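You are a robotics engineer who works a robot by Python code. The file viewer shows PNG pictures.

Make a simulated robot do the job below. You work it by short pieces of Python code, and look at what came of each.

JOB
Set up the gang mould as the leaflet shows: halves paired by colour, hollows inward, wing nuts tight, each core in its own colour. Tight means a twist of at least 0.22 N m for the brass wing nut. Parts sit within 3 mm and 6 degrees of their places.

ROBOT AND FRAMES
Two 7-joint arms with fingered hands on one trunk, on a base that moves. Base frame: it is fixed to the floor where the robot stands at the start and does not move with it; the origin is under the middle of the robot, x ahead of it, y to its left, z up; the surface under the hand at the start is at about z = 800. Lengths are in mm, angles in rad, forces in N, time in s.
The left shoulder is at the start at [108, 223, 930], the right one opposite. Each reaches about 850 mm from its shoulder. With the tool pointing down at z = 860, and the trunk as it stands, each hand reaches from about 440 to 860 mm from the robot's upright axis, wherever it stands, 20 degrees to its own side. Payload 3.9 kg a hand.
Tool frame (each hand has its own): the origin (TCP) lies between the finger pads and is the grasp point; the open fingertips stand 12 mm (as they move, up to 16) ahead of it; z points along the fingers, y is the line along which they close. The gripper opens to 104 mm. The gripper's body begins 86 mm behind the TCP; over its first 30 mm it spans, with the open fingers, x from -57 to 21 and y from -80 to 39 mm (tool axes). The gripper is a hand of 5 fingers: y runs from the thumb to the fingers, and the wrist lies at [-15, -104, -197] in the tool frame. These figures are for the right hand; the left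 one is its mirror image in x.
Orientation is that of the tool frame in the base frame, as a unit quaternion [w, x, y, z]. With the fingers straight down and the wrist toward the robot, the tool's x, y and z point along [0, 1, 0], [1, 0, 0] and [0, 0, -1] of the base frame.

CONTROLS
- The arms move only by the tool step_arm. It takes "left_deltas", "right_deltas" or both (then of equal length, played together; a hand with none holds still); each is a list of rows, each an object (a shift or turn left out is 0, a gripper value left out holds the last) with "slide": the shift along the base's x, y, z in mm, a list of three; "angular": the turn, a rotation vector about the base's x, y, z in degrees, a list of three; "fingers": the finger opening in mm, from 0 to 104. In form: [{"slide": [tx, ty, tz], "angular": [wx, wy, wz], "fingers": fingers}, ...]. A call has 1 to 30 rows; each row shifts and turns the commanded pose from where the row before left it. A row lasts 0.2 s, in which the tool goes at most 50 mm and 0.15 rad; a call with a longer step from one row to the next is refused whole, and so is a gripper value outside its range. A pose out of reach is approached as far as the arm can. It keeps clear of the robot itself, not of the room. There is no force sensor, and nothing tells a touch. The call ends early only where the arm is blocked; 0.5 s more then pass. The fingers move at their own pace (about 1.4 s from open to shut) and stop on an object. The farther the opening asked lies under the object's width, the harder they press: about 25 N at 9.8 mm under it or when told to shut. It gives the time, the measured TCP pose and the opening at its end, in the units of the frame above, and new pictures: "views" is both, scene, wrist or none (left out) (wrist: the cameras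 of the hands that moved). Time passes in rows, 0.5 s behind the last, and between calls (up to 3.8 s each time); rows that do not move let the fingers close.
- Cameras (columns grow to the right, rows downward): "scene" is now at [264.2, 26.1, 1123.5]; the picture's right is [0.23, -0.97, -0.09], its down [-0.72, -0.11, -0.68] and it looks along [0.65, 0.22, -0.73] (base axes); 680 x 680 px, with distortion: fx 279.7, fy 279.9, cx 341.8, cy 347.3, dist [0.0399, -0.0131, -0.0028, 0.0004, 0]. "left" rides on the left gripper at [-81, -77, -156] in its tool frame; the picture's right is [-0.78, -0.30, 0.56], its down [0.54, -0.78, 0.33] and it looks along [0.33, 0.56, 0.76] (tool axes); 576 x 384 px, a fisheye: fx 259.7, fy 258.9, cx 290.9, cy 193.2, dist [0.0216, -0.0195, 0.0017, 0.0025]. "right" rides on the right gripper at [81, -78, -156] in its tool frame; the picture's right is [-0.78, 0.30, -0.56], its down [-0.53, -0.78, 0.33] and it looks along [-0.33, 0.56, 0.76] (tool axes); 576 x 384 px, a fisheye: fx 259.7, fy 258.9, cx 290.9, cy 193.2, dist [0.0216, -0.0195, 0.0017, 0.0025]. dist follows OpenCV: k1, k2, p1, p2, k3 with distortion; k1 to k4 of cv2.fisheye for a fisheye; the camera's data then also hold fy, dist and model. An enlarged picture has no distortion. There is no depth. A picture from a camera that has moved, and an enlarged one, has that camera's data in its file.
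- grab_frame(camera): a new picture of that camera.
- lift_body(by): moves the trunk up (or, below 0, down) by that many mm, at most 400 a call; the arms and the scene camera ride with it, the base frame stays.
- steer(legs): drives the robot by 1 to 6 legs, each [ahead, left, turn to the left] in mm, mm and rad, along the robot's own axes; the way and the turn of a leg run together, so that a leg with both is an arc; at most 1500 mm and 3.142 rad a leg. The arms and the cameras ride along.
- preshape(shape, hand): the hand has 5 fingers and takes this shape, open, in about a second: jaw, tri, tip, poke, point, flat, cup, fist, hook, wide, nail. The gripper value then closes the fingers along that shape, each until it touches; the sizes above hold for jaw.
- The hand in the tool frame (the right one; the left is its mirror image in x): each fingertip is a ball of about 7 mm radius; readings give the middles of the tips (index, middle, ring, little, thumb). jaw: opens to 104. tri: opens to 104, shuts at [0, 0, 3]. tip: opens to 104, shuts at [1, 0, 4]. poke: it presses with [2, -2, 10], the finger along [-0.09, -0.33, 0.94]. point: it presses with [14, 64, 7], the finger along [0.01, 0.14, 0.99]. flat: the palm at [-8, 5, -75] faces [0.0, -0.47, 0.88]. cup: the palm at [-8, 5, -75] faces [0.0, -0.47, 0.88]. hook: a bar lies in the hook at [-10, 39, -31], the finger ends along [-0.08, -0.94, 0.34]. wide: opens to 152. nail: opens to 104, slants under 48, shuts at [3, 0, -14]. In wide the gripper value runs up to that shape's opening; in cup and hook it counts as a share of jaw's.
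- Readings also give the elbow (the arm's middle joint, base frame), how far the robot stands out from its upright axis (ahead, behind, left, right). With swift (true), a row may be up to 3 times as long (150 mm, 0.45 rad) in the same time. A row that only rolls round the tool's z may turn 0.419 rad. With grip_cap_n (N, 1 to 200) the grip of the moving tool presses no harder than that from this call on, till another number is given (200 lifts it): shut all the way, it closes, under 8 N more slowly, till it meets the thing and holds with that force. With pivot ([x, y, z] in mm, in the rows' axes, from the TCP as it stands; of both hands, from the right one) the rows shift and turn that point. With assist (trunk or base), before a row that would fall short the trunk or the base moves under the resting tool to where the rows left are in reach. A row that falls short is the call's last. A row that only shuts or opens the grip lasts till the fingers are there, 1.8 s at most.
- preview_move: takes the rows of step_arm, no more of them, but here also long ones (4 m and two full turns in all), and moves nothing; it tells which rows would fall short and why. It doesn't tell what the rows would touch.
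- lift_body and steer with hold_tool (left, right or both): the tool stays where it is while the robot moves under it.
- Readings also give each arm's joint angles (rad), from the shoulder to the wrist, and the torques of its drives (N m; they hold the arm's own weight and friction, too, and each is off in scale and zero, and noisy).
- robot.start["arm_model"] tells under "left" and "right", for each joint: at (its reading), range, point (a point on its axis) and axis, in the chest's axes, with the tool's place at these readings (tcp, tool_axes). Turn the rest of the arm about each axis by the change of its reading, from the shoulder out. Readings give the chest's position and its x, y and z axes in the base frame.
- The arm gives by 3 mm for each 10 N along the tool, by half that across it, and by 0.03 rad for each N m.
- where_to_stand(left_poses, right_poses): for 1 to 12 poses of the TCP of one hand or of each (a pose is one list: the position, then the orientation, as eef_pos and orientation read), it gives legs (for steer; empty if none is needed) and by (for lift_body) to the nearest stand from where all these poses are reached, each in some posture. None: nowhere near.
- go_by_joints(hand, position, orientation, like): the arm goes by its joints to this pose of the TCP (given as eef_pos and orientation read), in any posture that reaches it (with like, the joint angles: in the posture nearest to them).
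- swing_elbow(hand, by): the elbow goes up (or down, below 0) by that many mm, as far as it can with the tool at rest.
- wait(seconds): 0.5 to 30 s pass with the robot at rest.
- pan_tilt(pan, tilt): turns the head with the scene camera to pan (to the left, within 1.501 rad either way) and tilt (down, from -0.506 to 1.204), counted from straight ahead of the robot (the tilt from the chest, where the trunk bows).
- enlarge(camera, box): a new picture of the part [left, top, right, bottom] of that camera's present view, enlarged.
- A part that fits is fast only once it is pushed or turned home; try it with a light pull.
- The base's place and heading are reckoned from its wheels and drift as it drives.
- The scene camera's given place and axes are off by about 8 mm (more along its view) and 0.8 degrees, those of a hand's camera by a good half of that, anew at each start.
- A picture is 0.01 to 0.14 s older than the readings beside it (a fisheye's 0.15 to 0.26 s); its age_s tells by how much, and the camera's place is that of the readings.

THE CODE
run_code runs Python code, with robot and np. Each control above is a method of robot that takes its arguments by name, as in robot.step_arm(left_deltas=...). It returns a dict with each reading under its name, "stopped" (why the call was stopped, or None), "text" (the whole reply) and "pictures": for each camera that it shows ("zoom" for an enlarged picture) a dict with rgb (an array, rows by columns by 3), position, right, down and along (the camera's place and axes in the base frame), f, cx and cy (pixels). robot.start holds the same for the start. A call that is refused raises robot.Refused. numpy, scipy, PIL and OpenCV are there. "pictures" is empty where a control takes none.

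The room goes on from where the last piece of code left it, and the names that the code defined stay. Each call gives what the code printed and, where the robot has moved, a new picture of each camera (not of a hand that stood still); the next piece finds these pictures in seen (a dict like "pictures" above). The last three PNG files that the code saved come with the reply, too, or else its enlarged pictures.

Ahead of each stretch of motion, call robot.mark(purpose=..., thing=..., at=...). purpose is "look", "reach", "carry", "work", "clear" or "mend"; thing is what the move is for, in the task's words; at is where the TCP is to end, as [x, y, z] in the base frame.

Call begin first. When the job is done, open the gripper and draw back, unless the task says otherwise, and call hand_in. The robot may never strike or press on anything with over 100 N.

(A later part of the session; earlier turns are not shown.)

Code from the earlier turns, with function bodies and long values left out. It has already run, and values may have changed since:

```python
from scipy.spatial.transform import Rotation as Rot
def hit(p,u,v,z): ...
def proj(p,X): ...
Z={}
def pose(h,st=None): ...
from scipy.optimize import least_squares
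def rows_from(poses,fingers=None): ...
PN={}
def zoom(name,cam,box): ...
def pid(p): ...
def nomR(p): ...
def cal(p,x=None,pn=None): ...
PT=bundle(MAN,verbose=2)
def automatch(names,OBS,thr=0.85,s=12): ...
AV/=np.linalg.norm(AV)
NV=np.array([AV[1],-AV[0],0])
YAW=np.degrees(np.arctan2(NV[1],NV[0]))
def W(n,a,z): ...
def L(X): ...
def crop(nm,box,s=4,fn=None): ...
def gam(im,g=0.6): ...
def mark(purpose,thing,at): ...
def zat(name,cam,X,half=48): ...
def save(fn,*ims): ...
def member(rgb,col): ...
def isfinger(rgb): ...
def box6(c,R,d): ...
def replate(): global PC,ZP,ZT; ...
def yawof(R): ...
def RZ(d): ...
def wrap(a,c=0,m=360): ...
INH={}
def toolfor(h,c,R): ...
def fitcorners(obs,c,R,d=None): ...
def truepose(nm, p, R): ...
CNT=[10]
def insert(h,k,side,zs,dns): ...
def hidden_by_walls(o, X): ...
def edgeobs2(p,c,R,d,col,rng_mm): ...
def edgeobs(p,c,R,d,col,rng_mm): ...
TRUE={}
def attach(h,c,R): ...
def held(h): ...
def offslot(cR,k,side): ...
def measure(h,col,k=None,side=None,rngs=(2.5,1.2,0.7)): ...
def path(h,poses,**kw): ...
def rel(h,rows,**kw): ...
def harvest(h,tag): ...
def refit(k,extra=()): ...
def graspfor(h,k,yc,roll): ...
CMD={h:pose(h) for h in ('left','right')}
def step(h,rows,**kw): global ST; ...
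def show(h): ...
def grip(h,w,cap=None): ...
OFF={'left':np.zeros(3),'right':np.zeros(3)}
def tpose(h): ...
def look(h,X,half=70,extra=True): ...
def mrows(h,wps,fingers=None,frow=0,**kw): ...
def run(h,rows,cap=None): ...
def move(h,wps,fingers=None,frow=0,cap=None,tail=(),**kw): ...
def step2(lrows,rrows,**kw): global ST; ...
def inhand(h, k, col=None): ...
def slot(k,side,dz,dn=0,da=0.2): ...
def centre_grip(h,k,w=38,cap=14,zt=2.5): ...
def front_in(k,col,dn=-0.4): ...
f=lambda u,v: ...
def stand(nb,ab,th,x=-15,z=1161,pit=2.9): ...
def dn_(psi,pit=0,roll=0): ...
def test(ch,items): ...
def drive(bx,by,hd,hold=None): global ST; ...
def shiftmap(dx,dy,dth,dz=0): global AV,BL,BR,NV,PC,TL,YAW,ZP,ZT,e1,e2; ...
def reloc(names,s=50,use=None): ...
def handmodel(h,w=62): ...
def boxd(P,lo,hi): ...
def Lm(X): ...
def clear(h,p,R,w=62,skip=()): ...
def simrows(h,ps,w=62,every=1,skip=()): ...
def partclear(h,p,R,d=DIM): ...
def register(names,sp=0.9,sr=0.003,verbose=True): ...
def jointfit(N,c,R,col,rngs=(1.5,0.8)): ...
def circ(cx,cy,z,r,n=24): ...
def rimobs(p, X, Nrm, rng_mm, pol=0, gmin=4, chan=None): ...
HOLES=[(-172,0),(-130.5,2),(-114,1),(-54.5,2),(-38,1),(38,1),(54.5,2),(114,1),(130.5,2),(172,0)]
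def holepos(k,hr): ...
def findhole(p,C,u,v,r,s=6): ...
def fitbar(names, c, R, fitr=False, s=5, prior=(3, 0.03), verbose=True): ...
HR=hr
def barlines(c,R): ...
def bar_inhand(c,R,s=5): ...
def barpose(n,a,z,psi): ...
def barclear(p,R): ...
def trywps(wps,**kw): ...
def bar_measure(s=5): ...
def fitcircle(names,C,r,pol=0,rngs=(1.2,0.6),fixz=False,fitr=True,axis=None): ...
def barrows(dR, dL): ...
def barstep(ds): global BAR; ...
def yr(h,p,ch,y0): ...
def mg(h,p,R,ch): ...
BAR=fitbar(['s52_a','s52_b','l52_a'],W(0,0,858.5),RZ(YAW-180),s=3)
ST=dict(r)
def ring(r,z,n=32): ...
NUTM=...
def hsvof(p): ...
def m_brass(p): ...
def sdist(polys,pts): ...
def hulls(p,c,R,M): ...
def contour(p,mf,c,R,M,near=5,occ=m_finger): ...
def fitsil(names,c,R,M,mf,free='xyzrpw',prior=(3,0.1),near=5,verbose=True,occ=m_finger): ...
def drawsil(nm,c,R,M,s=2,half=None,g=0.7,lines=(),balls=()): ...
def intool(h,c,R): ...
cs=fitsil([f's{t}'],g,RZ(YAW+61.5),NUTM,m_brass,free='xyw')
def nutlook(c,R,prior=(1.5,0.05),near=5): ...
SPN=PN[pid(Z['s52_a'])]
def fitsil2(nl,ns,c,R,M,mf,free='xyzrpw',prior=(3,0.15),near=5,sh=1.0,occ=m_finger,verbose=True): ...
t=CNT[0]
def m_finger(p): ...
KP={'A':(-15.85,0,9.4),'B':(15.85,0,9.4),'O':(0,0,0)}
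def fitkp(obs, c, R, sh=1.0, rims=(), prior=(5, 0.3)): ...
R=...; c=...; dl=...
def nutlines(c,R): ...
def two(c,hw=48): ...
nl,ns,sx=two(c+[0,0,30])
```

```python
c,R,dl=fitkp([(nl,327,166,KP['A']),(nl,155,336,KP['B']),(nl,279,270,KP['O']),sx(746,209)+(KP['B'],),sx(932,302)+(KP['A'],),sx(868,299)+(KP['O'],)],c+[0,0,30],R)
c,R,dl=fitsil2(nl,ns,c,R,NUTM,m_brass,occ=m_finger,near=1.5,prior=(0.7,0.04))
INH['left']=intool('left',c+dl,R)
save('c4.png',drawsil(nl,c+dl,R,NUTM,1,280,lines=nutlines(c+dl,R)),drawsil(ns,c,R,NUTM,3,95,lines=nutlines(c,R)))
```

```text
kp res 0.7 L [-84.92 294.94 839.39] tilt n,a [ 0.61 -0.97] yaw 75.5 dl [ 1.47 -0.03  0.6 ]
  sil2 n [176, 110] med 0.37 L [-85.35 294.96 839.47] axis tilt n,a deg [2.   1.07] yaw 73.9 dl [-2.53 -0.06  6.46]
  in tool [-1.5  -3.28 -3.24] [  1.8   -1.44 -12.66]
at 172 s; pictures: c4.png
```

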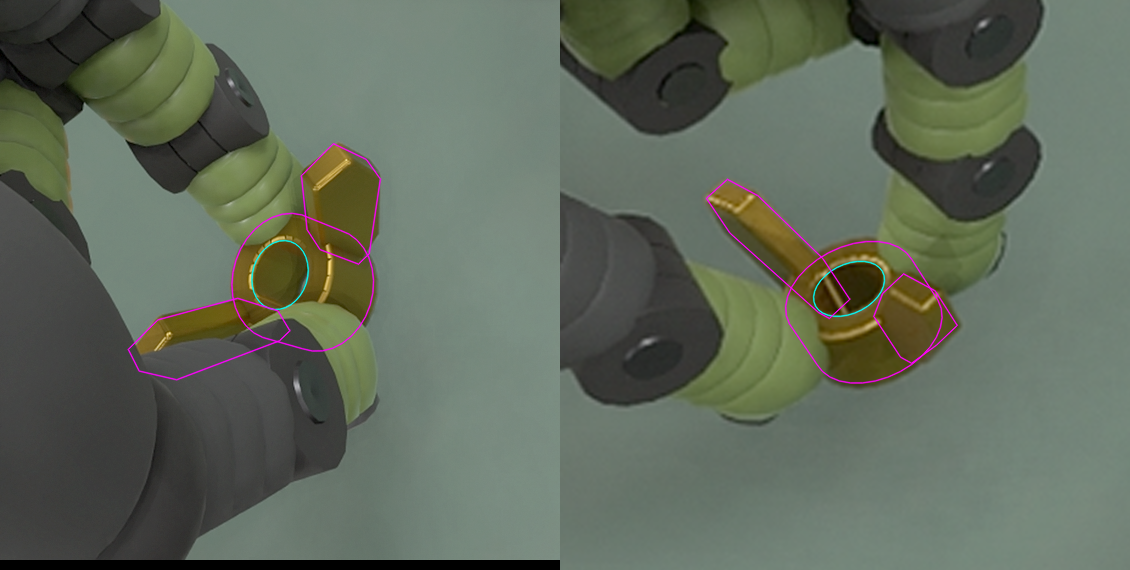

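```python
c,R,dl=fitkp([(nl,327,166,KP['A']),(nl,155,336,KP['B']),(nl,279,270,KP['O']),sx(746,209)+(KP['B'],),sx(932,302)+(KP['A'],),sx(868,299)+(KP['O'],)],c,R)
INH['left']=intool('left',c+dl*0.5,R)
OFF['left']=np.array([0.5,-0.5,0.])
POST={'L':W(-0.2,171.8,872.2),'R':W(0.1,-172.2,872.2)}
Rn=RZ(yawof(R));pt,Rt=toolfor('left',POST['L']+[0,0,14.5],Rn);p,R_=tpose('left')
mark("carry","wing nut",pt)
move('left',[(p+[0,0,55],Rt),(pt+[0,0,16],Rt)],blend=28,ds=34,tail=[(pt+[0,0,5],Rt),(pt,Rt)])
def reghand(names,post=None,sp=0.9,sr=0.003):
    pd=pid(Z[names[0]]);O={};automatch(names,O,s=16);ob=[(k,o) for k in O for o in O[k] if k in PT];sc=np.array([sr]*3+[sp]*3);PN.pop(pd,None);A=[];c,R=BAR
    for n in names:
        p=cal(n)
        for k,(y,t_) in enumerate(HOLES):
            if t_==0 or k in FILLED:continue
            C=c+R.apply([0,holepos(k,HR),0]);f_=findhole(p,C,R.apply([1,0,0]),R.apply([0,1,0]),HR[t_],4)
            if f_ and f_[1]>0.7:
                l,nr=circ(0,0,0,HR[t_],28);idx,u,nn_=rimobs(p,f_[0]+R.apply(l),R.apply(nr),0.8,pol=1)
                if len(idx)>14:A.append((n,C+R.apply(l[idx]),u,nn_))
    def fun(x):
        ps={n:cal(n,pn=x*sc) for n in names};r=[(proj(ps[o[0]],PT[k])[0]-o[1:3])/1.5 for k,o in ob]+[((proj(ps[n],X)-u)*nn_).sum(1)/3.0 for n,X,u,nn_ in A]
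        return np.r_[np.concatenate(r) if r else [],x]
    s=least_squares(fun,np.zeros(6));s=least_squares(fun,s.x,loss='cauchy',f_scale=1);PN[pd]=s.x*sc
    print('  reghand pts',len(ob),'holes',len(A),PN[pd]*[1e3,1e3,1e3,1,1,1],'med',np.median(np.abs(s.fun)).round(2))
    TRUE['left']=(ST['time_s'],truepose(names[0],*pose('left')));OFF['left']=TRUE['left'][1][0]-CMD['left'][0]
FILLED=set()
def twor(c,hw=48):
    t=CNT[0]+1;names=[]
    for i,b in enumerate([[336,20,556,240],[200,0,420,200],[300,200,500,384],[60,0,280,200]]):zoom(f'l{t}_x{i}','left',b);names.append(f'l{t}_x{i}')
    zat(f's{t}_x','scene',W(100,0,860),100);zat(f's{t}_y','scene',W(0,0,830),70)
    o=two(c,hw);reghand(names+[o[0]]);register([f's{t}_x',f's{t}_y',o[1]]);return o
nl,ns,sx=twor(POST['L']+[0,0,10])
```

```text
kp res 0.7 L [-84.93 294.94 839.4 ] tilt n,a [ 0.6  -0.97] yaw 75.5 dl [ 1.47 -0.03  0.6 ]
  in tool [ 0.7  -0.35  3.  ] [  1.     0.94 -14.25]
left t 174.1 L [  0.39 172.97 889.8 ] read-cmd [1.44 1.28 0.08] [-0.03 -0.21  0.01] w 9.7 [-2.5, 10.8, 4.3] [-1.0, -13.5, 1.9] q [ 0.98  1.41 -1.13  2.06  1.22 -0.8   0.3 ] chest [-22.9, -102.0, 1160.9] 
  reghand pts 52 holes 12 [ 0.24  0.35 -1.28  1.12 -0.47 -0.51] med 0.08
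  reg scene pts 50 edges 119 corr [ 0.2  -0.73  0.57 -0.11 -0.08  0.07] med 0.12
at 174 s; pictures: scene, left, n57.png
```

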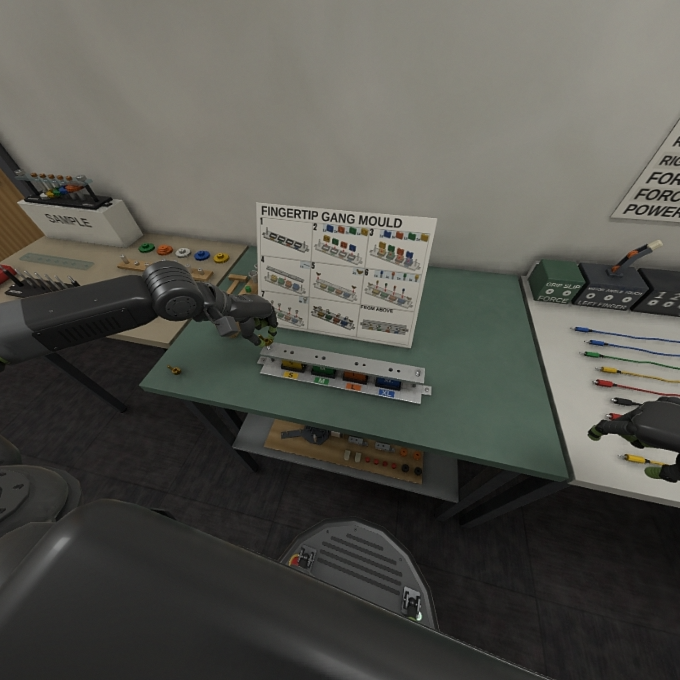

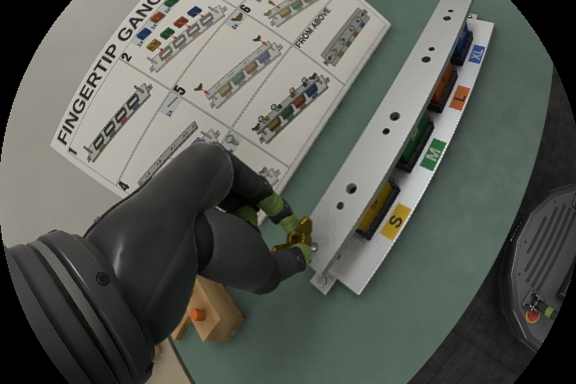

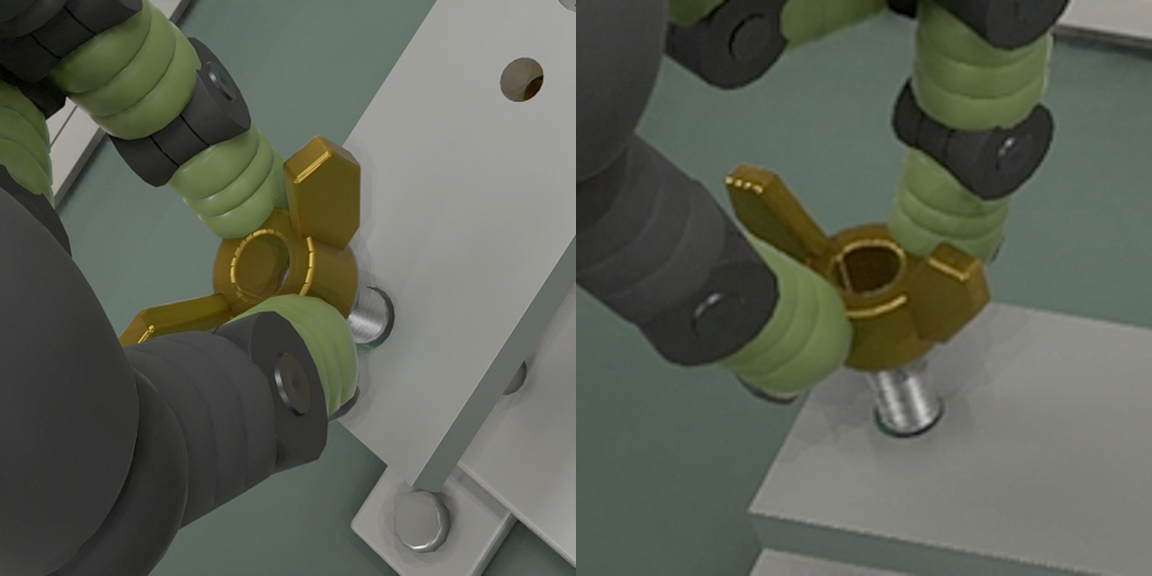

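```python
import inspect
print(nl,ns)
c0=POST['L']+[0,0,14.5];R0=RZ(YAW+75.5)
obs=[(nl,308,159,KP['A']),(nl,137,329,KP['B']),(nl,260,263,KP['O']),sx(749,179)+(KP['B'],),sx(953,260)+(KP['A'],),sx(873,267)+(KP['O'],)]
c,R,dl=fitkp(obs,c0,R0,sh=0.3)
print(L(POST['L']), L(held('left')[0]) if callable(held) else None)
from PIL import Image
im=Image.open('n57.png');im.save('v.png')
```

```text
l57 s57
  kp res 1.5 L [  0.01 170.35 886.73] tilt n,a [-1.67  0.87] yaw 75.7 dl [ 0.09 -0.06  0.05]
[ -0.2 171.8 872.2] [ -0.41 172.59 886.65]
at 174 s; pictures: v.png
```

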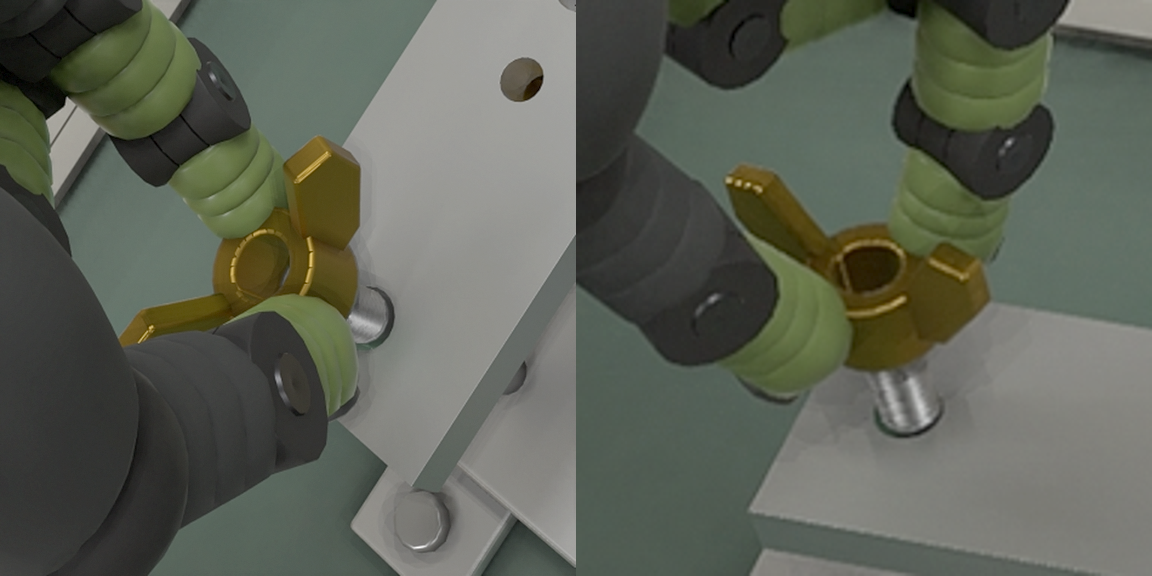

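```python
import cv2
def ov(name,polys,box=None,k=1):
    im=gam(Z[name]['rgb'],0.7).copy()
    if box is not None:
        im=np.array(Image.fromarray(im).crop(box).resize(((box[2]-box[0])*k,(box[3]-box[1])*k),Image.BICUBIC))
    im=np.ascontiguousarray(im)
    for P,col in polys:
        u=proj(cal(name),P)
        if box is not None:u=(u-np.array(box[:2])+.5)*k-.5
        cv2.polylines(im,[np.round(u*16).astype(np.int32)],False,col,1,cv2.LINE_AA,4)
    return im
def ring(c,r,R=None,n=40):
    t=np.linspace(0,2*np.pi,n);l=np.c_[r*np.cos(t),r*np.sin(t),0*t]
    return c+(R.apply(l) if R is not None else l)
pl=POST['L']
polys=[(ring(pl,4),(255,0,0)),(ring(pl-[0,0,13.6],4),(255,0,0)),(ring(c,4.3,R),(0,255,255)),(ring(c-R.apply([0,0,10]),8,R),(0,255,255))]
u=proj(cal(ns),pl+[0,0,5])[0].astype(int)
save('v.png',ov(nl,polys),ov(ns,polys,(u[0]-72,u[1]-72,u[0]+72,u[1]+72),4))
```

```text
at 174 s; pictures: v.png
```

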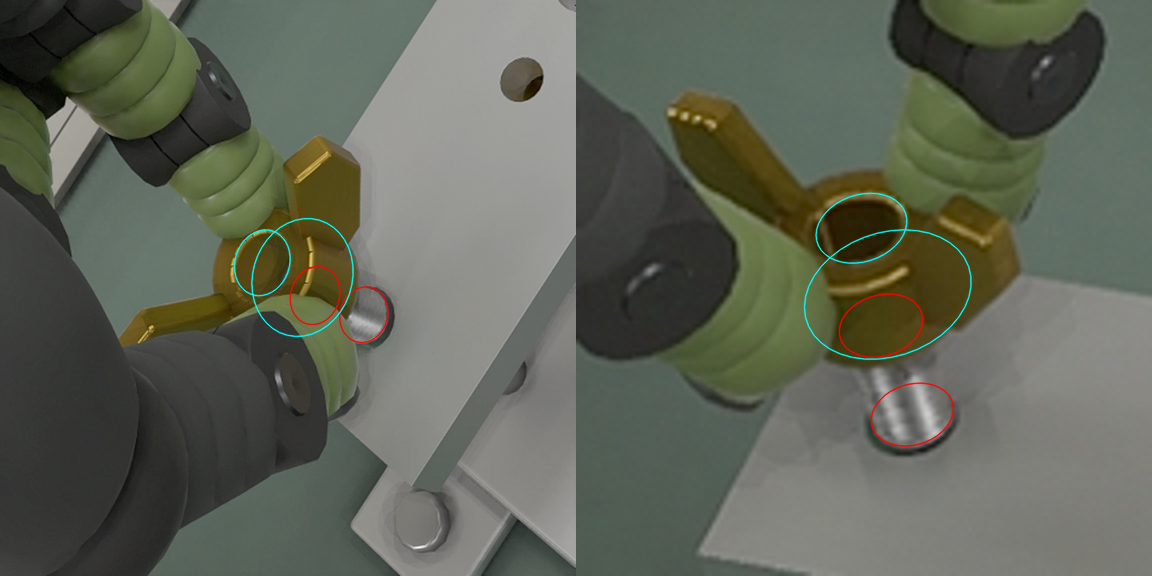

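```python
rel('left',[(-0.2,1.4,-1.5),(0,0,-2),(0,0,-1.5),(0,0,-1.0)])
nl,ns,sx=twor(POST['L']+[0,0,9])
print(ST['text'])
```

```text
left t 175.2 L [ -0.11 174.31 883.9 ] read-cmd [1.13 1.26 0.18] [ 0.12 -0.26  0.01] w 9.8 [-2.5, 10.8, 4.3] [-1.0, -13.5, 1.9] q [ 0.97  1.41 -1.13  2.06  1.21 -0.78  0.3 ] chest [-23.2, -102.1, 1160.9] 
  reghand pts 51 holes 11 [-0.08 -0.48  0.83  0.03 -0.4  -0.6 ] med 0.08
  reg scene pts 50 edges 120 corr [ 0.17 -0.63  0.53 -0.15 -0.06  0.12] med 0.1
time_s: 175.2
left_eef_pos: [484.1, 110.5, 883.9]
left_orientation: [0.012, 0.896, 0.444, 0.002]
left_width: 9.8
left_shape: tip
left_fingertips: [[-2.5, 10.8, 4.3], [8.1, -2.2, -58.0], [24.8, -4.6, -66.0], [37.5, -6.4, -71.0], [-1.0, -13.5, 1.9]]
left_joint angles: [0.97, 1.408, -1.133, 2.056, 1.206, -0.785, 0.304]
left_joint torques: [7.59, 8.92, 7.88, 1.49, -0.22, 0.4, -0.01]
left_elbow: [200.8, 404.1, 1121.2]
right_eef_pos: [266.9, -504.7, 922.7]
right_orientation: [0.081, 0.368, 0.926, -0.031]
right_width: 58.6
right_shape: tip
right_fingertips: [[-0.5, 35.7, 4.1], [-9.2, -4.3, -47.1], [-24.2, -7.1, -56.2], [-37.0, -8.4, -62.2], [-0.1, -36.7, 3.1]]
right_joint angles: [1.422, 1.628, -1.518, 2.187, 1.716, -0.806, -0.639]
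right_joint torques: [5.36, 2.55, 6.09, 0.98, 0.11, 1.03, -0.02]
right_elbow: [-107.4, -650.6, 1163.0]
left joints allow a turn about the tool's z of: [3.316, -2.443]
trunk travel left (down, up): [-275.0, 116.0]
robot x, y, heading: [-6.8, -106.8, -0.227]
stands out: [479.0, 382.0, 613.0, 617.0]
chest position: [-23.2, -102.1, 1160.9]
chest axes: [[0.9727, -0.2267, -0.0494], [0.227, 0.9739, 0.0002], [0.0481, -0.0114, 0.9988]]
head pan, tilt: [0.3, 0.848]
at 175 s; pictures: scene, left, n58.png
```

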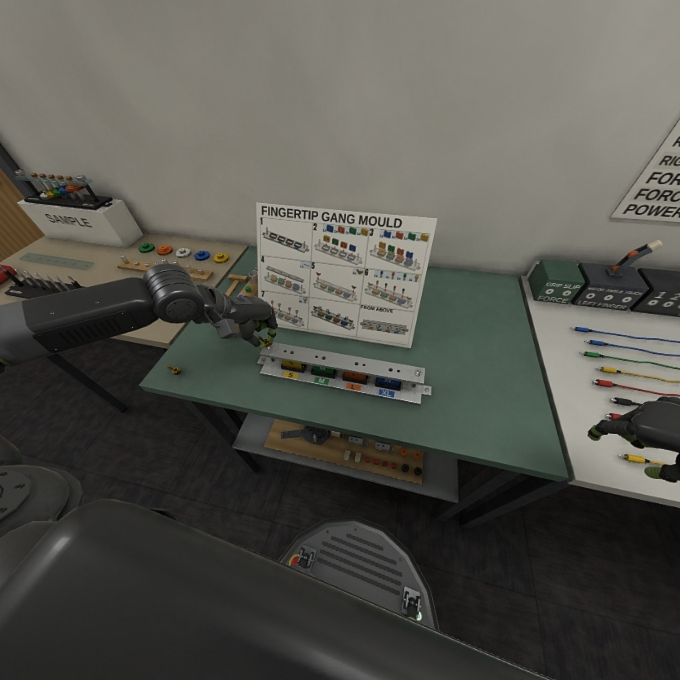

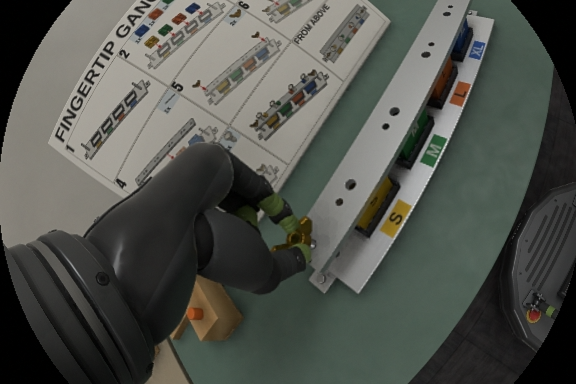

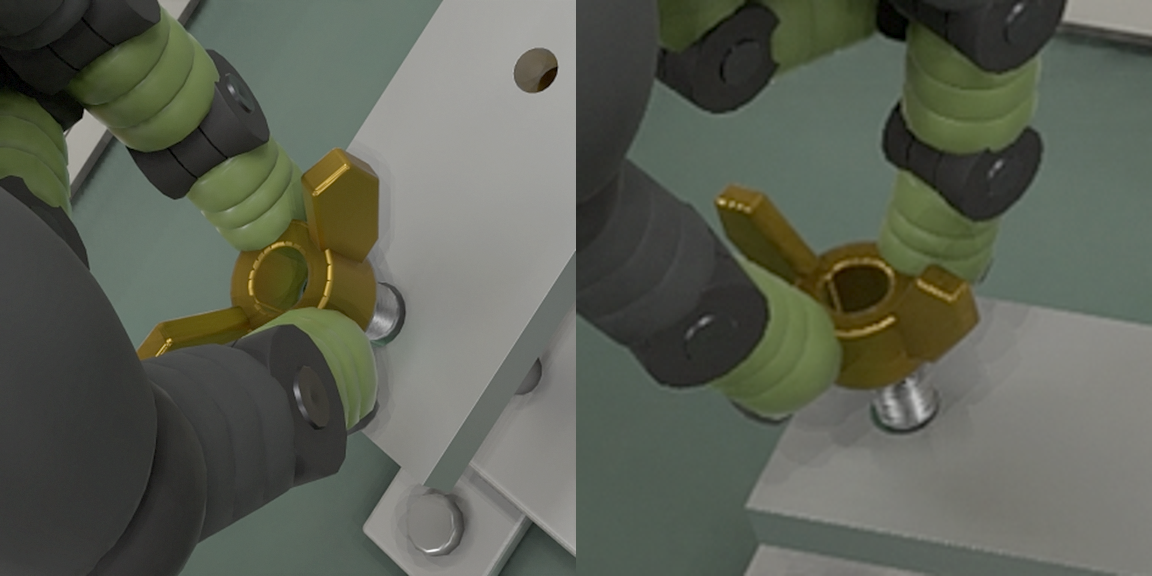

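```python
obs=[(nl,327,173,KP['A']),(nl,156,341,KP['B']),(nl,277,276,KP['O']),sx(738,198)+(KP['B'],),sx(940,280)+(KP['A'],),sx(862,287)+(KP['O'],)]
c,R,dl=fitkp(obs,POST['L']+[0,0,9],R0,sh=0.3)
def nutov(c,R,pl,nl,ns):
    polys=[(ring(pl,4),(255,0,0)),(ring(pl-[0,0,13.6],4),(255,0,0)),(ring(c,4.3,R),(0,255,255)),(ring(c-R.apply([0,0,10]),8,R),(0,255,255))]
    u=proj(cal(ns),pl+[0,0,5])[0].astype(int)
    save('v.png',ov(nl,polys),ov(ns,polys,(u[0]-72,u[1]-72,u[0]+72,u[1]+72),4))
nutov(c,R,POST['L'],nl,ns)
print('bottom',L(c-R.apply([0,0,10])))
```

```text
kp res 2.8 L [ -0.5  172.19 882.45] tilt n,a [-2.19  1.53] yaw 75.3 dl [ 0.18 -0.15  0.07]
bottom [ -0.12 171.93 872.46]
at 175 s; pictures: v.png
```

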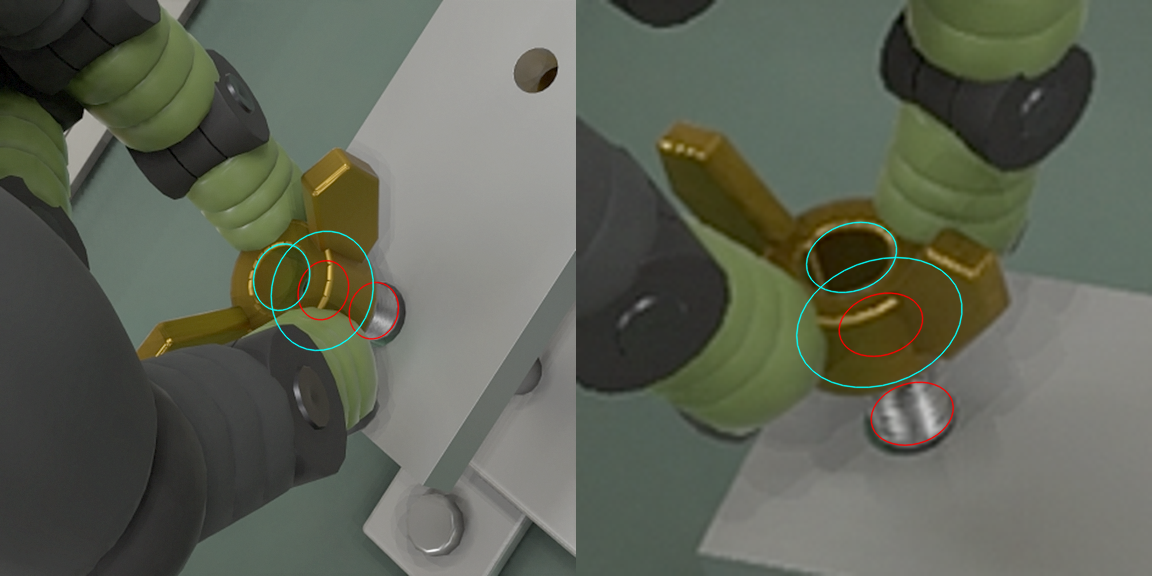

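```python
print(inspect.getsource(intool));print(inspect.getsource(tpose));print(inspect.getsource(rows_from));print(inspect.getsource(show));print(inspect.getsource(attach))
try: print(intool(nl,c,R))
except Exception as e: print(e)
print('tpose',L(tpose('left')[0]), 'z axis',tpose('left')[1].apply([0,0,1]))
```

```text
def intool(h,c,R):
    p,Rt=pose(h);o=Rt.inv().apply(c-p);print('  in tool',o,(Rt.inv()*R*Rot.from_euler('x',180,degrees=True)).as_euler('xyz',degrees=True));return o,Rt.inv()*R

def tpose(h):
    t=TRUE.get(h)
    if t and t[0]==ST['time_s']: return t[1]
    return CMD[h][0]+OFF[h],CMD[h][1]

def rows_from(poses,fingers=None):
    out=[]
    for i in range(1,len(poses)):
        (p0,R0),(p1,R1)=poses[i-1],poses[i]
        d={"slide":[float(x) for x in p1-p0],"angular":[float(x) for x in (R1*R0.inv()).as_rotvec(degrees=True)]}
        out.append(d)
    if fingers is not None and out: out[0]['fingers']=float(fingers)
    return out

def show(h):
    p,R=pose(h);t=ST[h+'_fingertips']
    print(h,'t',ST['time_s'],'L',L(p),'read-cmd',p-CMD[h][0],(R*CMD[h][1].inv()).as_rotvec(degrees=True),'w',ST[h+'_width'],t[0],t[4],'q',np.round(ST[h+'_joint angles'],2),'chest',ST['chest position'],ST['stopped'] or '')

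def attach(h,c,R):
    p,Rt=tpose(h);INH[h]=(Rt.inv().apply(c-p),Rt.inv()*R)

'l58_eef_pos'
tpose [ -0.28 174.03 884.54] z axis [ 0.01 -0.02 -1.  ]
at 175 s; pictures: none, as the robot has not moved
```

```python
def turnrows(h,axis,deg,dz=0,stepdeg=8.4,start=None):
    p,R=start or tpose(h);n=int(np.ceil(abs(deg)/stepdeg));ps=[(p,R)]
    for i in range(1,n+1):
        Q=Rot.from_euler('z',deg*i/n,degrees=True);ax=np.array([axis[0],axis[1],0])
        ps.append((ax+Q.apply(p-ax)+[0,0,dz*i/n],Q*R))
    return rows_from(ps),ps
mark('work','wing nut',POST['L']+[0,0,11])
p,Rt=tpose('left')
rows=[{'slide':[0,0,-1.5]}]
r2,ps=turnrows('left',POST['L'],-110,-0.5,start=(p+[0,0,-1.5],Rt))
print(robot.preview_move(left_deltas=rows+r2)['text'])
run('left',rows+r2)
print(ST['left_joint torques'])
nl,ns,sx=twor(POST['L']+[0,0,9])
```

```text
every row is in reach
left fingertips at the last pose, as now bent (base frame): [[475.0, 103.0, 877.0], [493.0, 101.0, 939.0], [504.0, 88.0, 947.0], [512.0, 79.0, 952.0], [496.0, 115.0, 879.0]]
left t 178.6 L [  1.91 168.95 880.9 ] read-cmd [ 0.57 -1.13 -0.82] [ 0.03 -0.03 -0.2 ] w 9.8 [-2.5, 10.8, 4.3] [-2.8, -12.7, 1.6] q [ 1.22  0.89 -1.18  1.29  1.93 -1.84 -1.91] chest [-23.5, -102.4, 1160.9] 
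[15.88, 5.23, 8.69, 1.77, 0.36, -0.04, -0.06]
  reghand pts 0 holes 2 [-0.73 -0.96  0.08 -0.4   2.79 -0.05] med 0.07
  reg scene pts 44 edges 120 corr [ 0.18 -0.72  0.52 -0.15 -0.05  0.02] med 0.1
at 179 s; pictures: scene, left, n59.png
```

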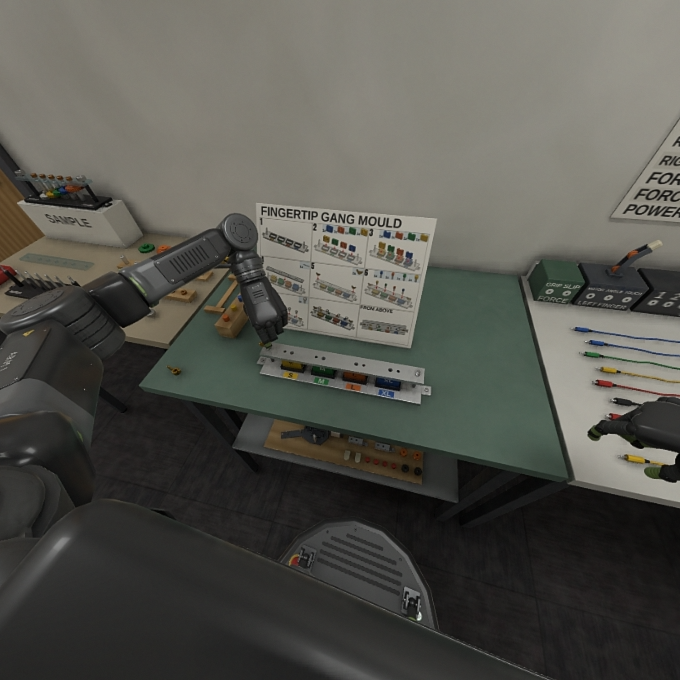

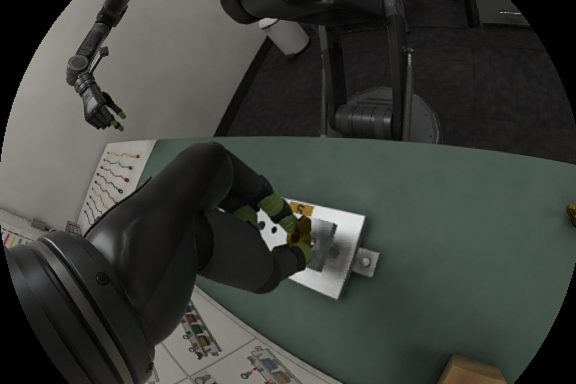

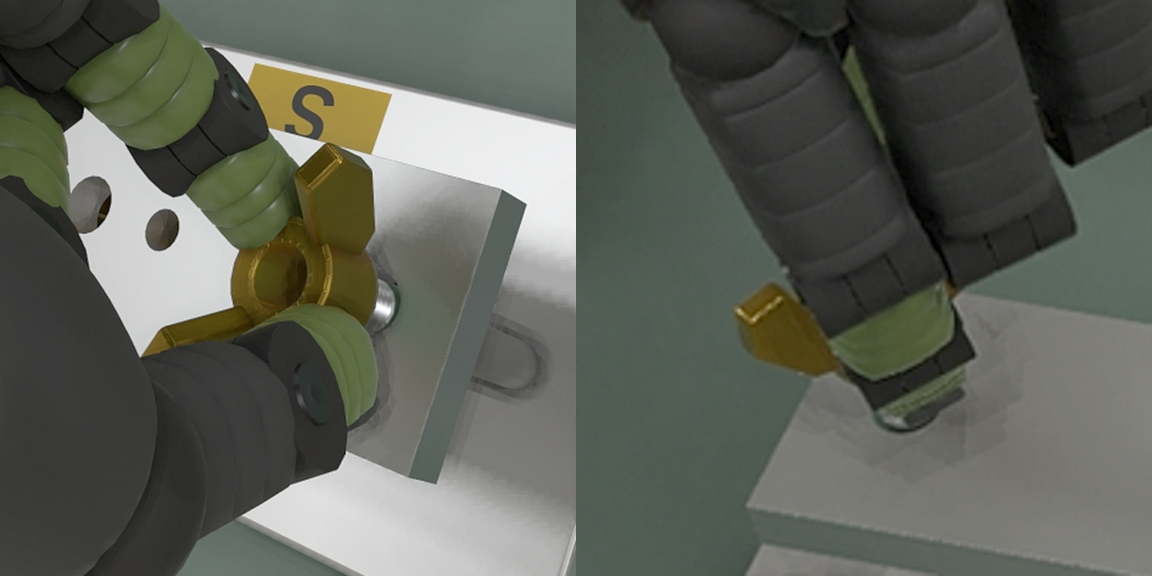

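```python
def nutax(obs,pl,z0,yaw0):
    def fun(x):
        c=np.array([pl[0],pl[1],x[0]]);R=RZ(YAW+x[1])
        return np.concatenate([proj(cal(n),c+R.apply(l))[0]-[u,v] for n,u,v,l in obs])
    s=least_squares(fun,[z0,yaw0]);print('hub top z',s.x[0].round(2),'yaw',s.x[1].round(1),'res',s.fun.round(1));return s.x
nutax([sx(759,303)+(KP['A'],)],POST['L'],880,-35)
nutax([(nl,319,167,KP['A']),(nl,161,340,KP['B']),(nl,280,275,KP['O'])],POST['L'],880,-35)
print(L(tpose('left')[0]))
zoom('lf5','scene',[300,255,380,315]);
```

```text
hub top z 885.59 yaw -16.6 res [-0.  0.]
hub top z 881.64 yaw -31.6 res [ 16.3 -27.3   3.7 -14.5  10.2 -23.4]
[  4.82 168.86 880.24]
at 179 s; pictures: 720_zoom.png
```

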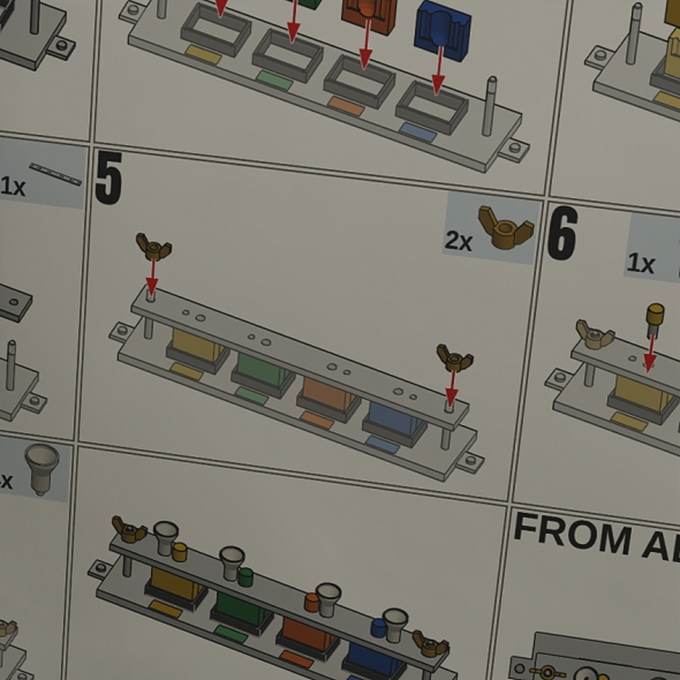

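```python
cB,RB=BAR
# bar corners from the well registered picture l58 / s58
print(L(hit(cal('l58'),426,486,858.6)) if True else '')
for sgn in (1,-1): print(L(cB+RB.apply([20*sgn,-186,0])))
for k in (1,2): print(L(cB+RB.apply([0,holepos(k,HR),0])))
save('v.png',crop(gam(Z['l59']['rgb'],0.7),(200,100,576,520),3),crop(gam(Z['l58']['rgb'],0.7),(300,140,576,560),3))
```

```text
[-21.61 185.61 858.6 ]
[-20.59 185.6  858.65]
[ 19.41 185.54 858.45]
[ -0.67 130.61 858.68]
[ -0.69 113.57 858.73]
at 179 s; pictures: v.png
```

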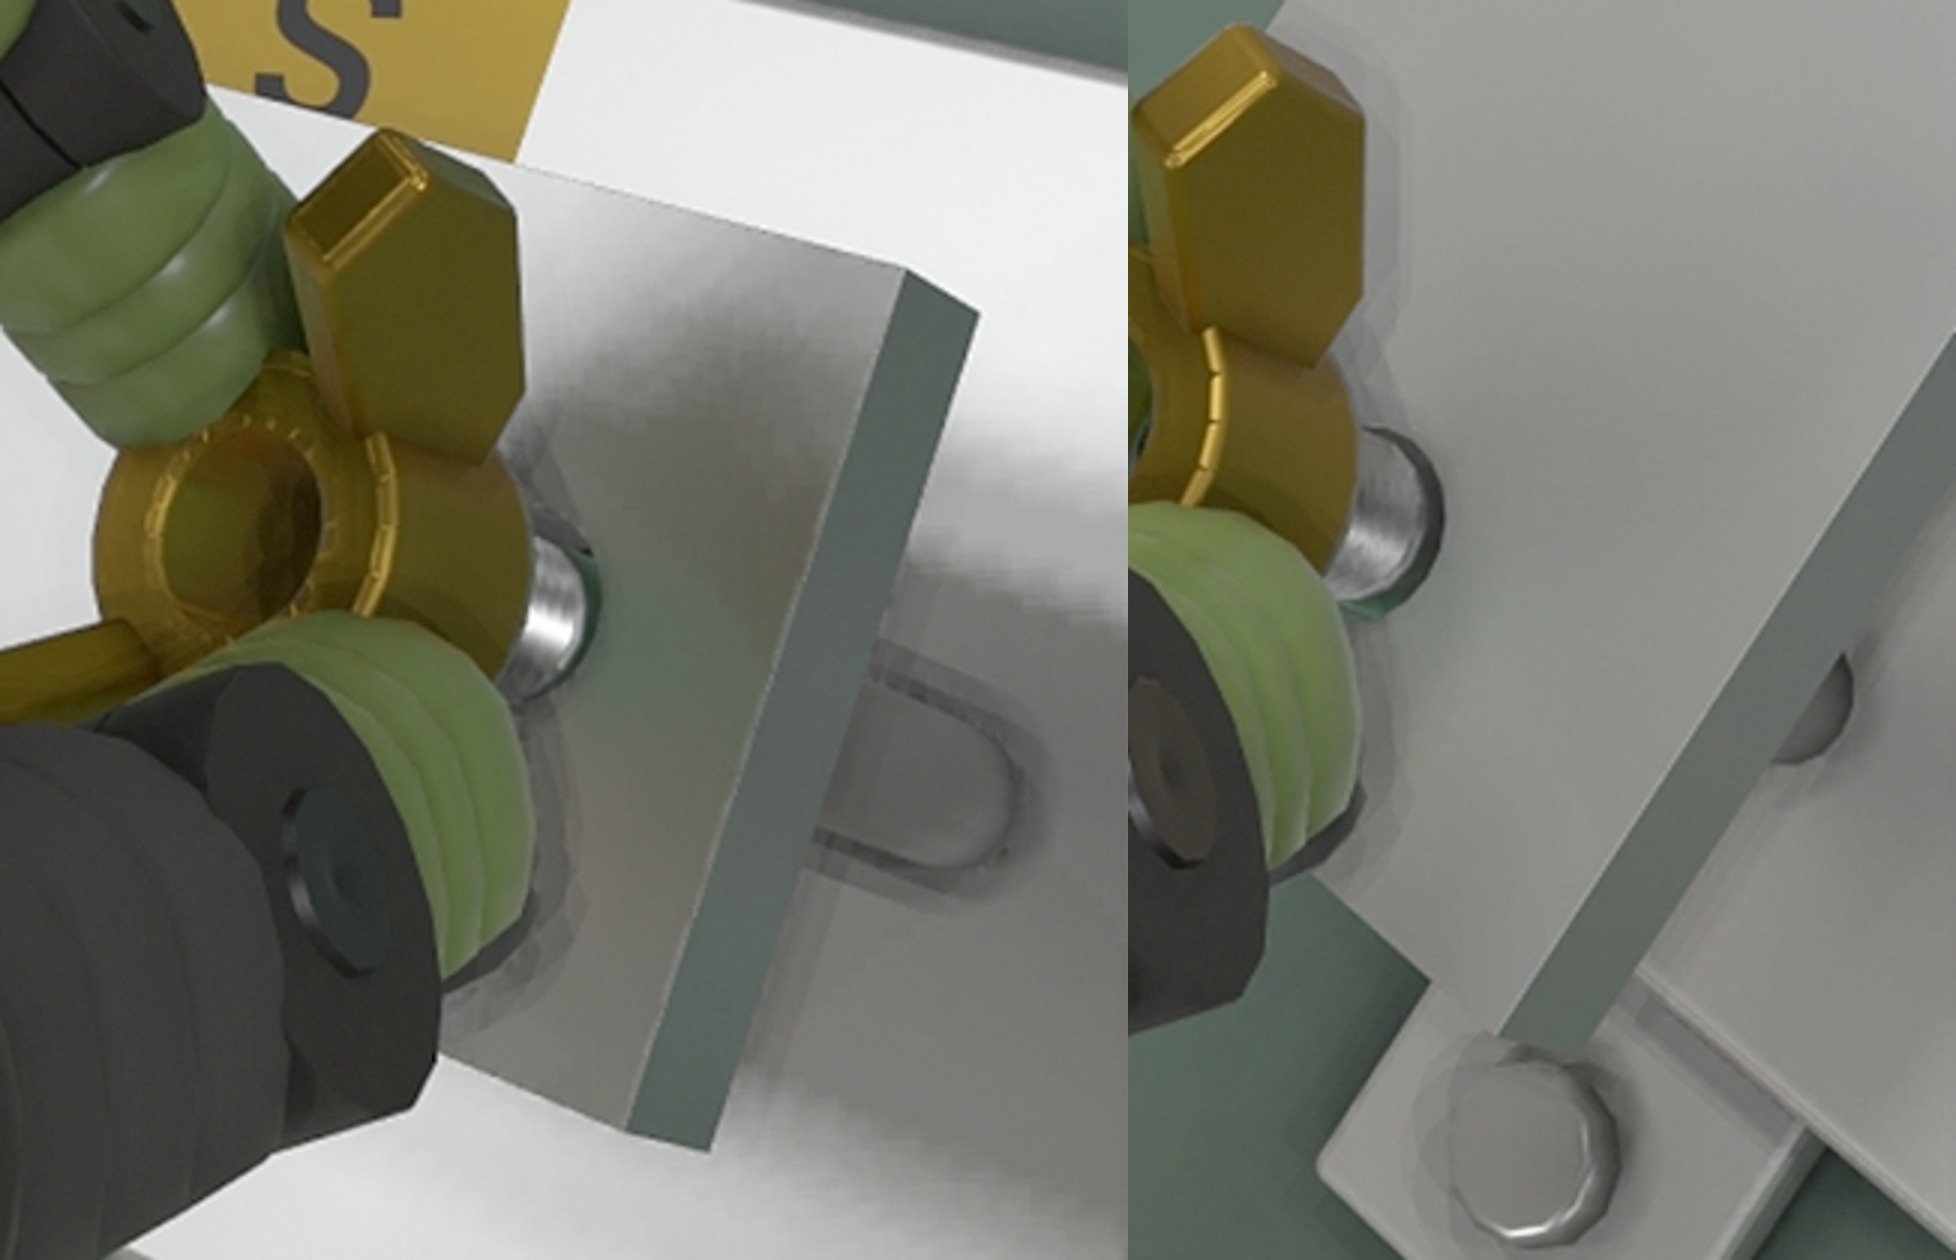

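```python
def regpts(name,pts,sp=2.0,sr=0.004):
    pd=pid(Z[name]);sc=np.array([sr]*3+[sp]*3)
    def fun(x):
        p=cal(name,pn=x*sc);return np.r_[np.concatenate([(proj(p,X)[0]-[u,v])/2 for u,v,X in pts]),x]
    s=least_squares(fun,np.zeros(6));PN[pd]=s.x*sc;print('regpts',PN[pd]*[1e3,1e3,1e3,1,1,1],'res',(s.fun[:-6]*2).round(1))
    TRUE['left']=(ST['time_s'],truepose(name,*pose('left')));OFF['left']=TRUE['left'][1][0]-CMD['left'][0];print('true',L(TRUE['left'][1][0]),OFF['left'])
print([L(hit(cal('s59'),*sx(*uv)[1:],858.6)) for uv in [(747,505)]], L(hit(cal('l58'),339*0+536,69,858.6)))
regpts('l59',[(501.0,189.0,W(-21.3,185.6,858.6)),(408.4,476,W(18.7,185.6,858.6)),(526.3,204.3,W(-21.3,185.6,850.6)),(436.4,483.7,W(18.7,185.6,850.6)),(162,229,W(-0.9,130.6,858.7)),(92,205,W(-0.9,113.6,858.7))])
obs=[(nl,319,167,KP['A']),(nl,161,340,KP['B']),(nl,280,275,KP['O']),sx(759,303)+(KP['A'],)]
c,R,dl=fitkp(obs,POST['L']+[0,0,9],RZ(YAW-33),sh=0.5);print('bottom',L(c-R.apply([0,0,10])))
nutov(c,R,POST['L'],nl,ns)
```

```text
[array([-20.7 , 185.38, 858.6 ])] [ -1.01 130.69 858.6 ]
regpts [-12.51 -11.88 -28.15   1.6   -2.14  -2.01] res [-0.1 -3.3  4.3 -3.6 -1.3 -3.2  4.1 -3.9 -1.9  7.7 -6.5  8.5]
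true [  2.52 170.77 882.48] [1.45 0.57 0.76]
  kp res 2.3 L [  0.29 171.12 880.36] tilt n,a [ 1.35 -7.51] yaw -33.9 dl [-0.19  0.09 -0.12]
bottom [  0.05 172.43 870.45]
at 179 s; pictures: v.png
```

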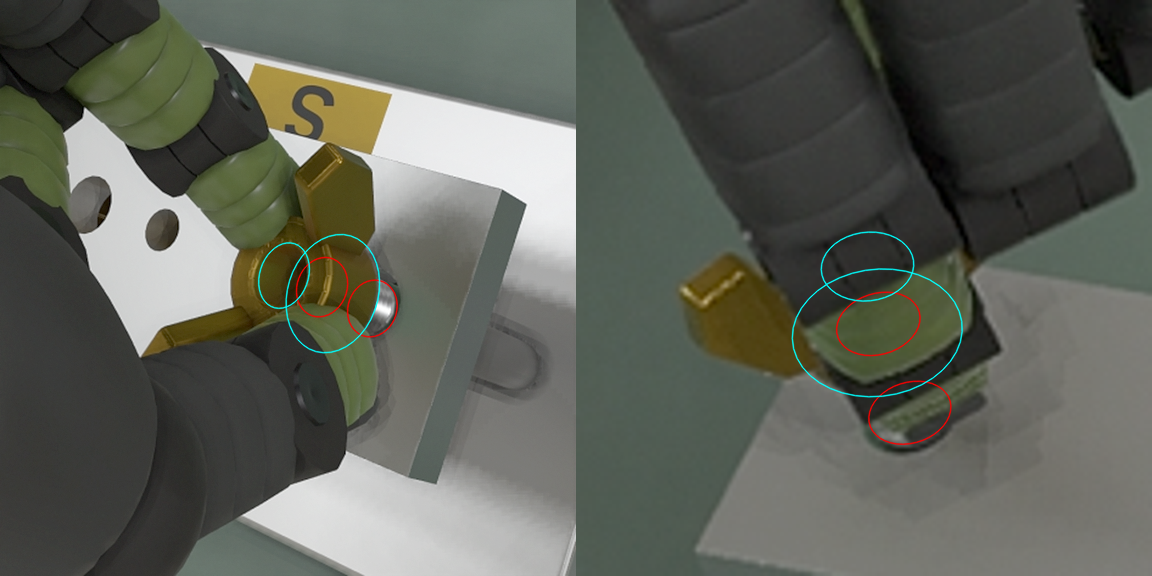

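```python
nl,ns,sx=two(POST['L']+[0,0,9])
print(Z[nl].get('age_s'),Z[nl]['position'],Z['l59']['position'],Z[nl]['along'],Z['l59']['along'])
```

```text
0.21 [ 510.2  216.1 1036.8] [ 510.2  216.1 1036.8] [-0.31 -0.58 -0.75] [-0.31 -0.58 -0.75]
at 179 s; pictures: n60.png
```

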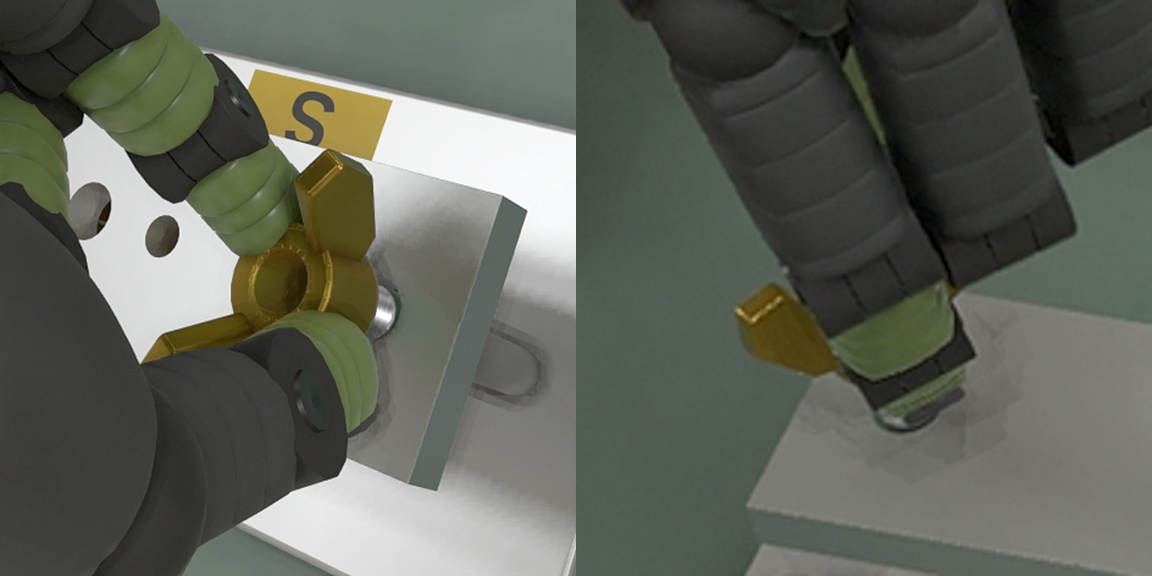

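```python
def regpts(name,pts,sp=1.0,sr=0.003,axis=None):
    pd=pid(Z[name]);sc=np.array([sr]*3+[sp]*3)
    p0=cal(name,pn=np.zeros(6));Rn=nomR(Z[name])
    def pn_(x):
        pn=x[:6]*sc
        if axis is not None:
            w=np.array([0,0,x[6]*0.03]);pn=pn+np.r_[Rn.inv().apply(w),Rn.inv().apply(np.cross(w,p0['position']-axis))]
        return pn
    def fun(x):
        p=cal(name,pn=pn_(x));return np.r_[np.concatenate([(proj(p,X)[0]-[u,v])/1.5 for u,v,X in pts]),x]
    s=least_squares(fun,np.zeros(7));PN[pd]=pn_(s.x);print('regpts',s.x[:6]*sc*[1e3,1e3,1e3,1,1,1],'lag deg',np.degrees(s.x[6]*.03).round(1),'res',(s.fun[:-7]*1.5).round(1))
    TRUE['left']=(ST['time_s'],truepose(name,*pose('left')));OFF['left']=TRUE['left'][1][0]-CMD['left'][0];print('true',L(TRUE['left'][1][0]),OFF['left'])
regpts('l59',[(501.0,189.0,W(-20.9,185.6,858.6)),(408.4,476,W(19.1,185.6,858.6)),(526.3,204.3,W(-20.9,185.6,850.6)),(436.4,483.7,W(19.1,185.6,850.6)),(162,229,W(-0.9,130.6,858.7)),(92,205,W(-0.9,113.6,858.7))],axis=POST['L'])
obs=[('l59',319,167,KP['A']),('l59',161,340,KP['B']),('l59',280,275,KP['O']),sx(759,303)+(KP['A'],)]
c,R,dl=fitkp(obs,POST['L']+[0,0,9],RZ(YAW-33),sh=0.5);print('bottom',L(c-R.apply([0,0,10])))
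nutov(c,R,POST['L'],'l59',ns)
```

```text
regpts [-0.3  -2.08  0.32  0.69  0.08 -1.87] lag deg 3.2 res [ 1.4  0.8  0.4 -0.1  0.5  0.5  0.5 -0.9  0.3  0.5 -3.6 -0.8]
true [  2.53 170.64 882.12] [1.44 0.44 0.4 ]
  kp res 2.5 L [  0.37 171.33 880.51] tilt n,a [ 1.37 -7.86] yaw -32.8 dl [-0.26  0.13 -0.14]
bottom [  0.13 172.7  870.61]
at 179 s; pictures: v.png
```

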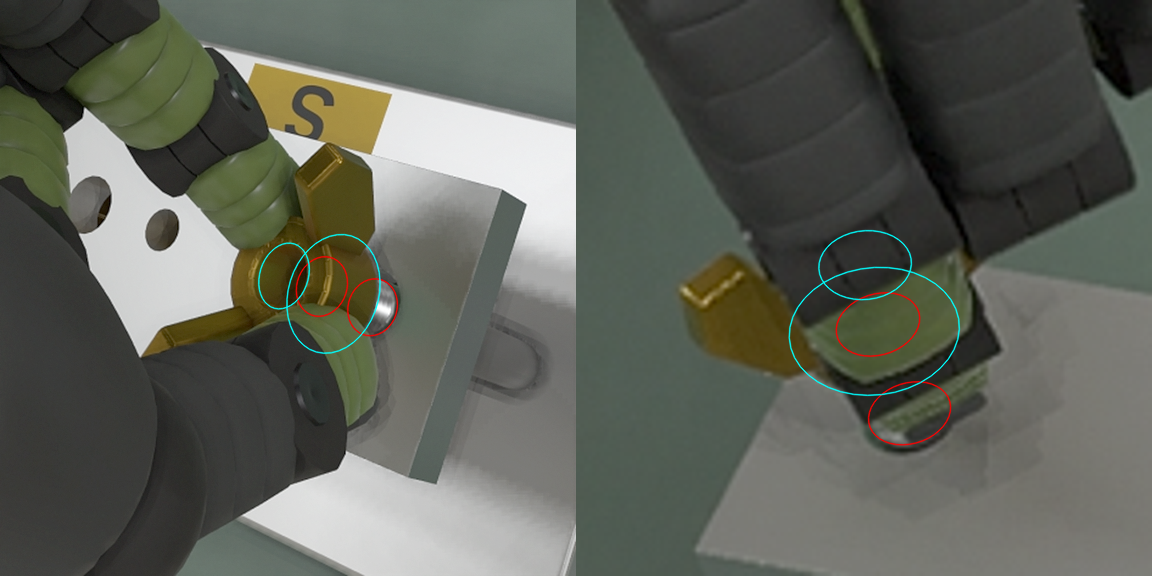

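```python
zat('l61','left',POST['L']+[0,0,9],26)
print(Z['l61']['rgb'].shape)
c2,R2,dl=fitkp(obs,POST['L']+[0,0,9],RZ(YAW-33),sh=0.5,rims=[('l61',8,-10,0)]) if False else (c,R,dl)
def wingl(c,R):
    out=[]
    for s in (1,-1):
        out.append((c+R.apply([[s*13,1.75,9.4],[s*18.7,1.75,9.4],[s*18.7,-1.75,9.4],[s*13,-1.75,9.4],[s*13,1.75,9.4]]),(255,0,255)))
    return out
def nutpol(c,R):return [(ring(c,4.3,R),(0,255,255)),(ring(c,8,R),(0,255,255)),(ring(c-R.apply([0,0,10]),8,R),(0,255,255))]+wingl(c,R)
cu=np.array([POST['L'][0],POST['L'][1],881.0])
save('v.png',gam(Z['l61']['rgb'],0.7),ov('l61',nutpol(c,R)),ov('l61',nutpol(cu,RZ(YAW-31))))
```

```text
(576, 576, 3)
at 179 s; pictures: v.png
```

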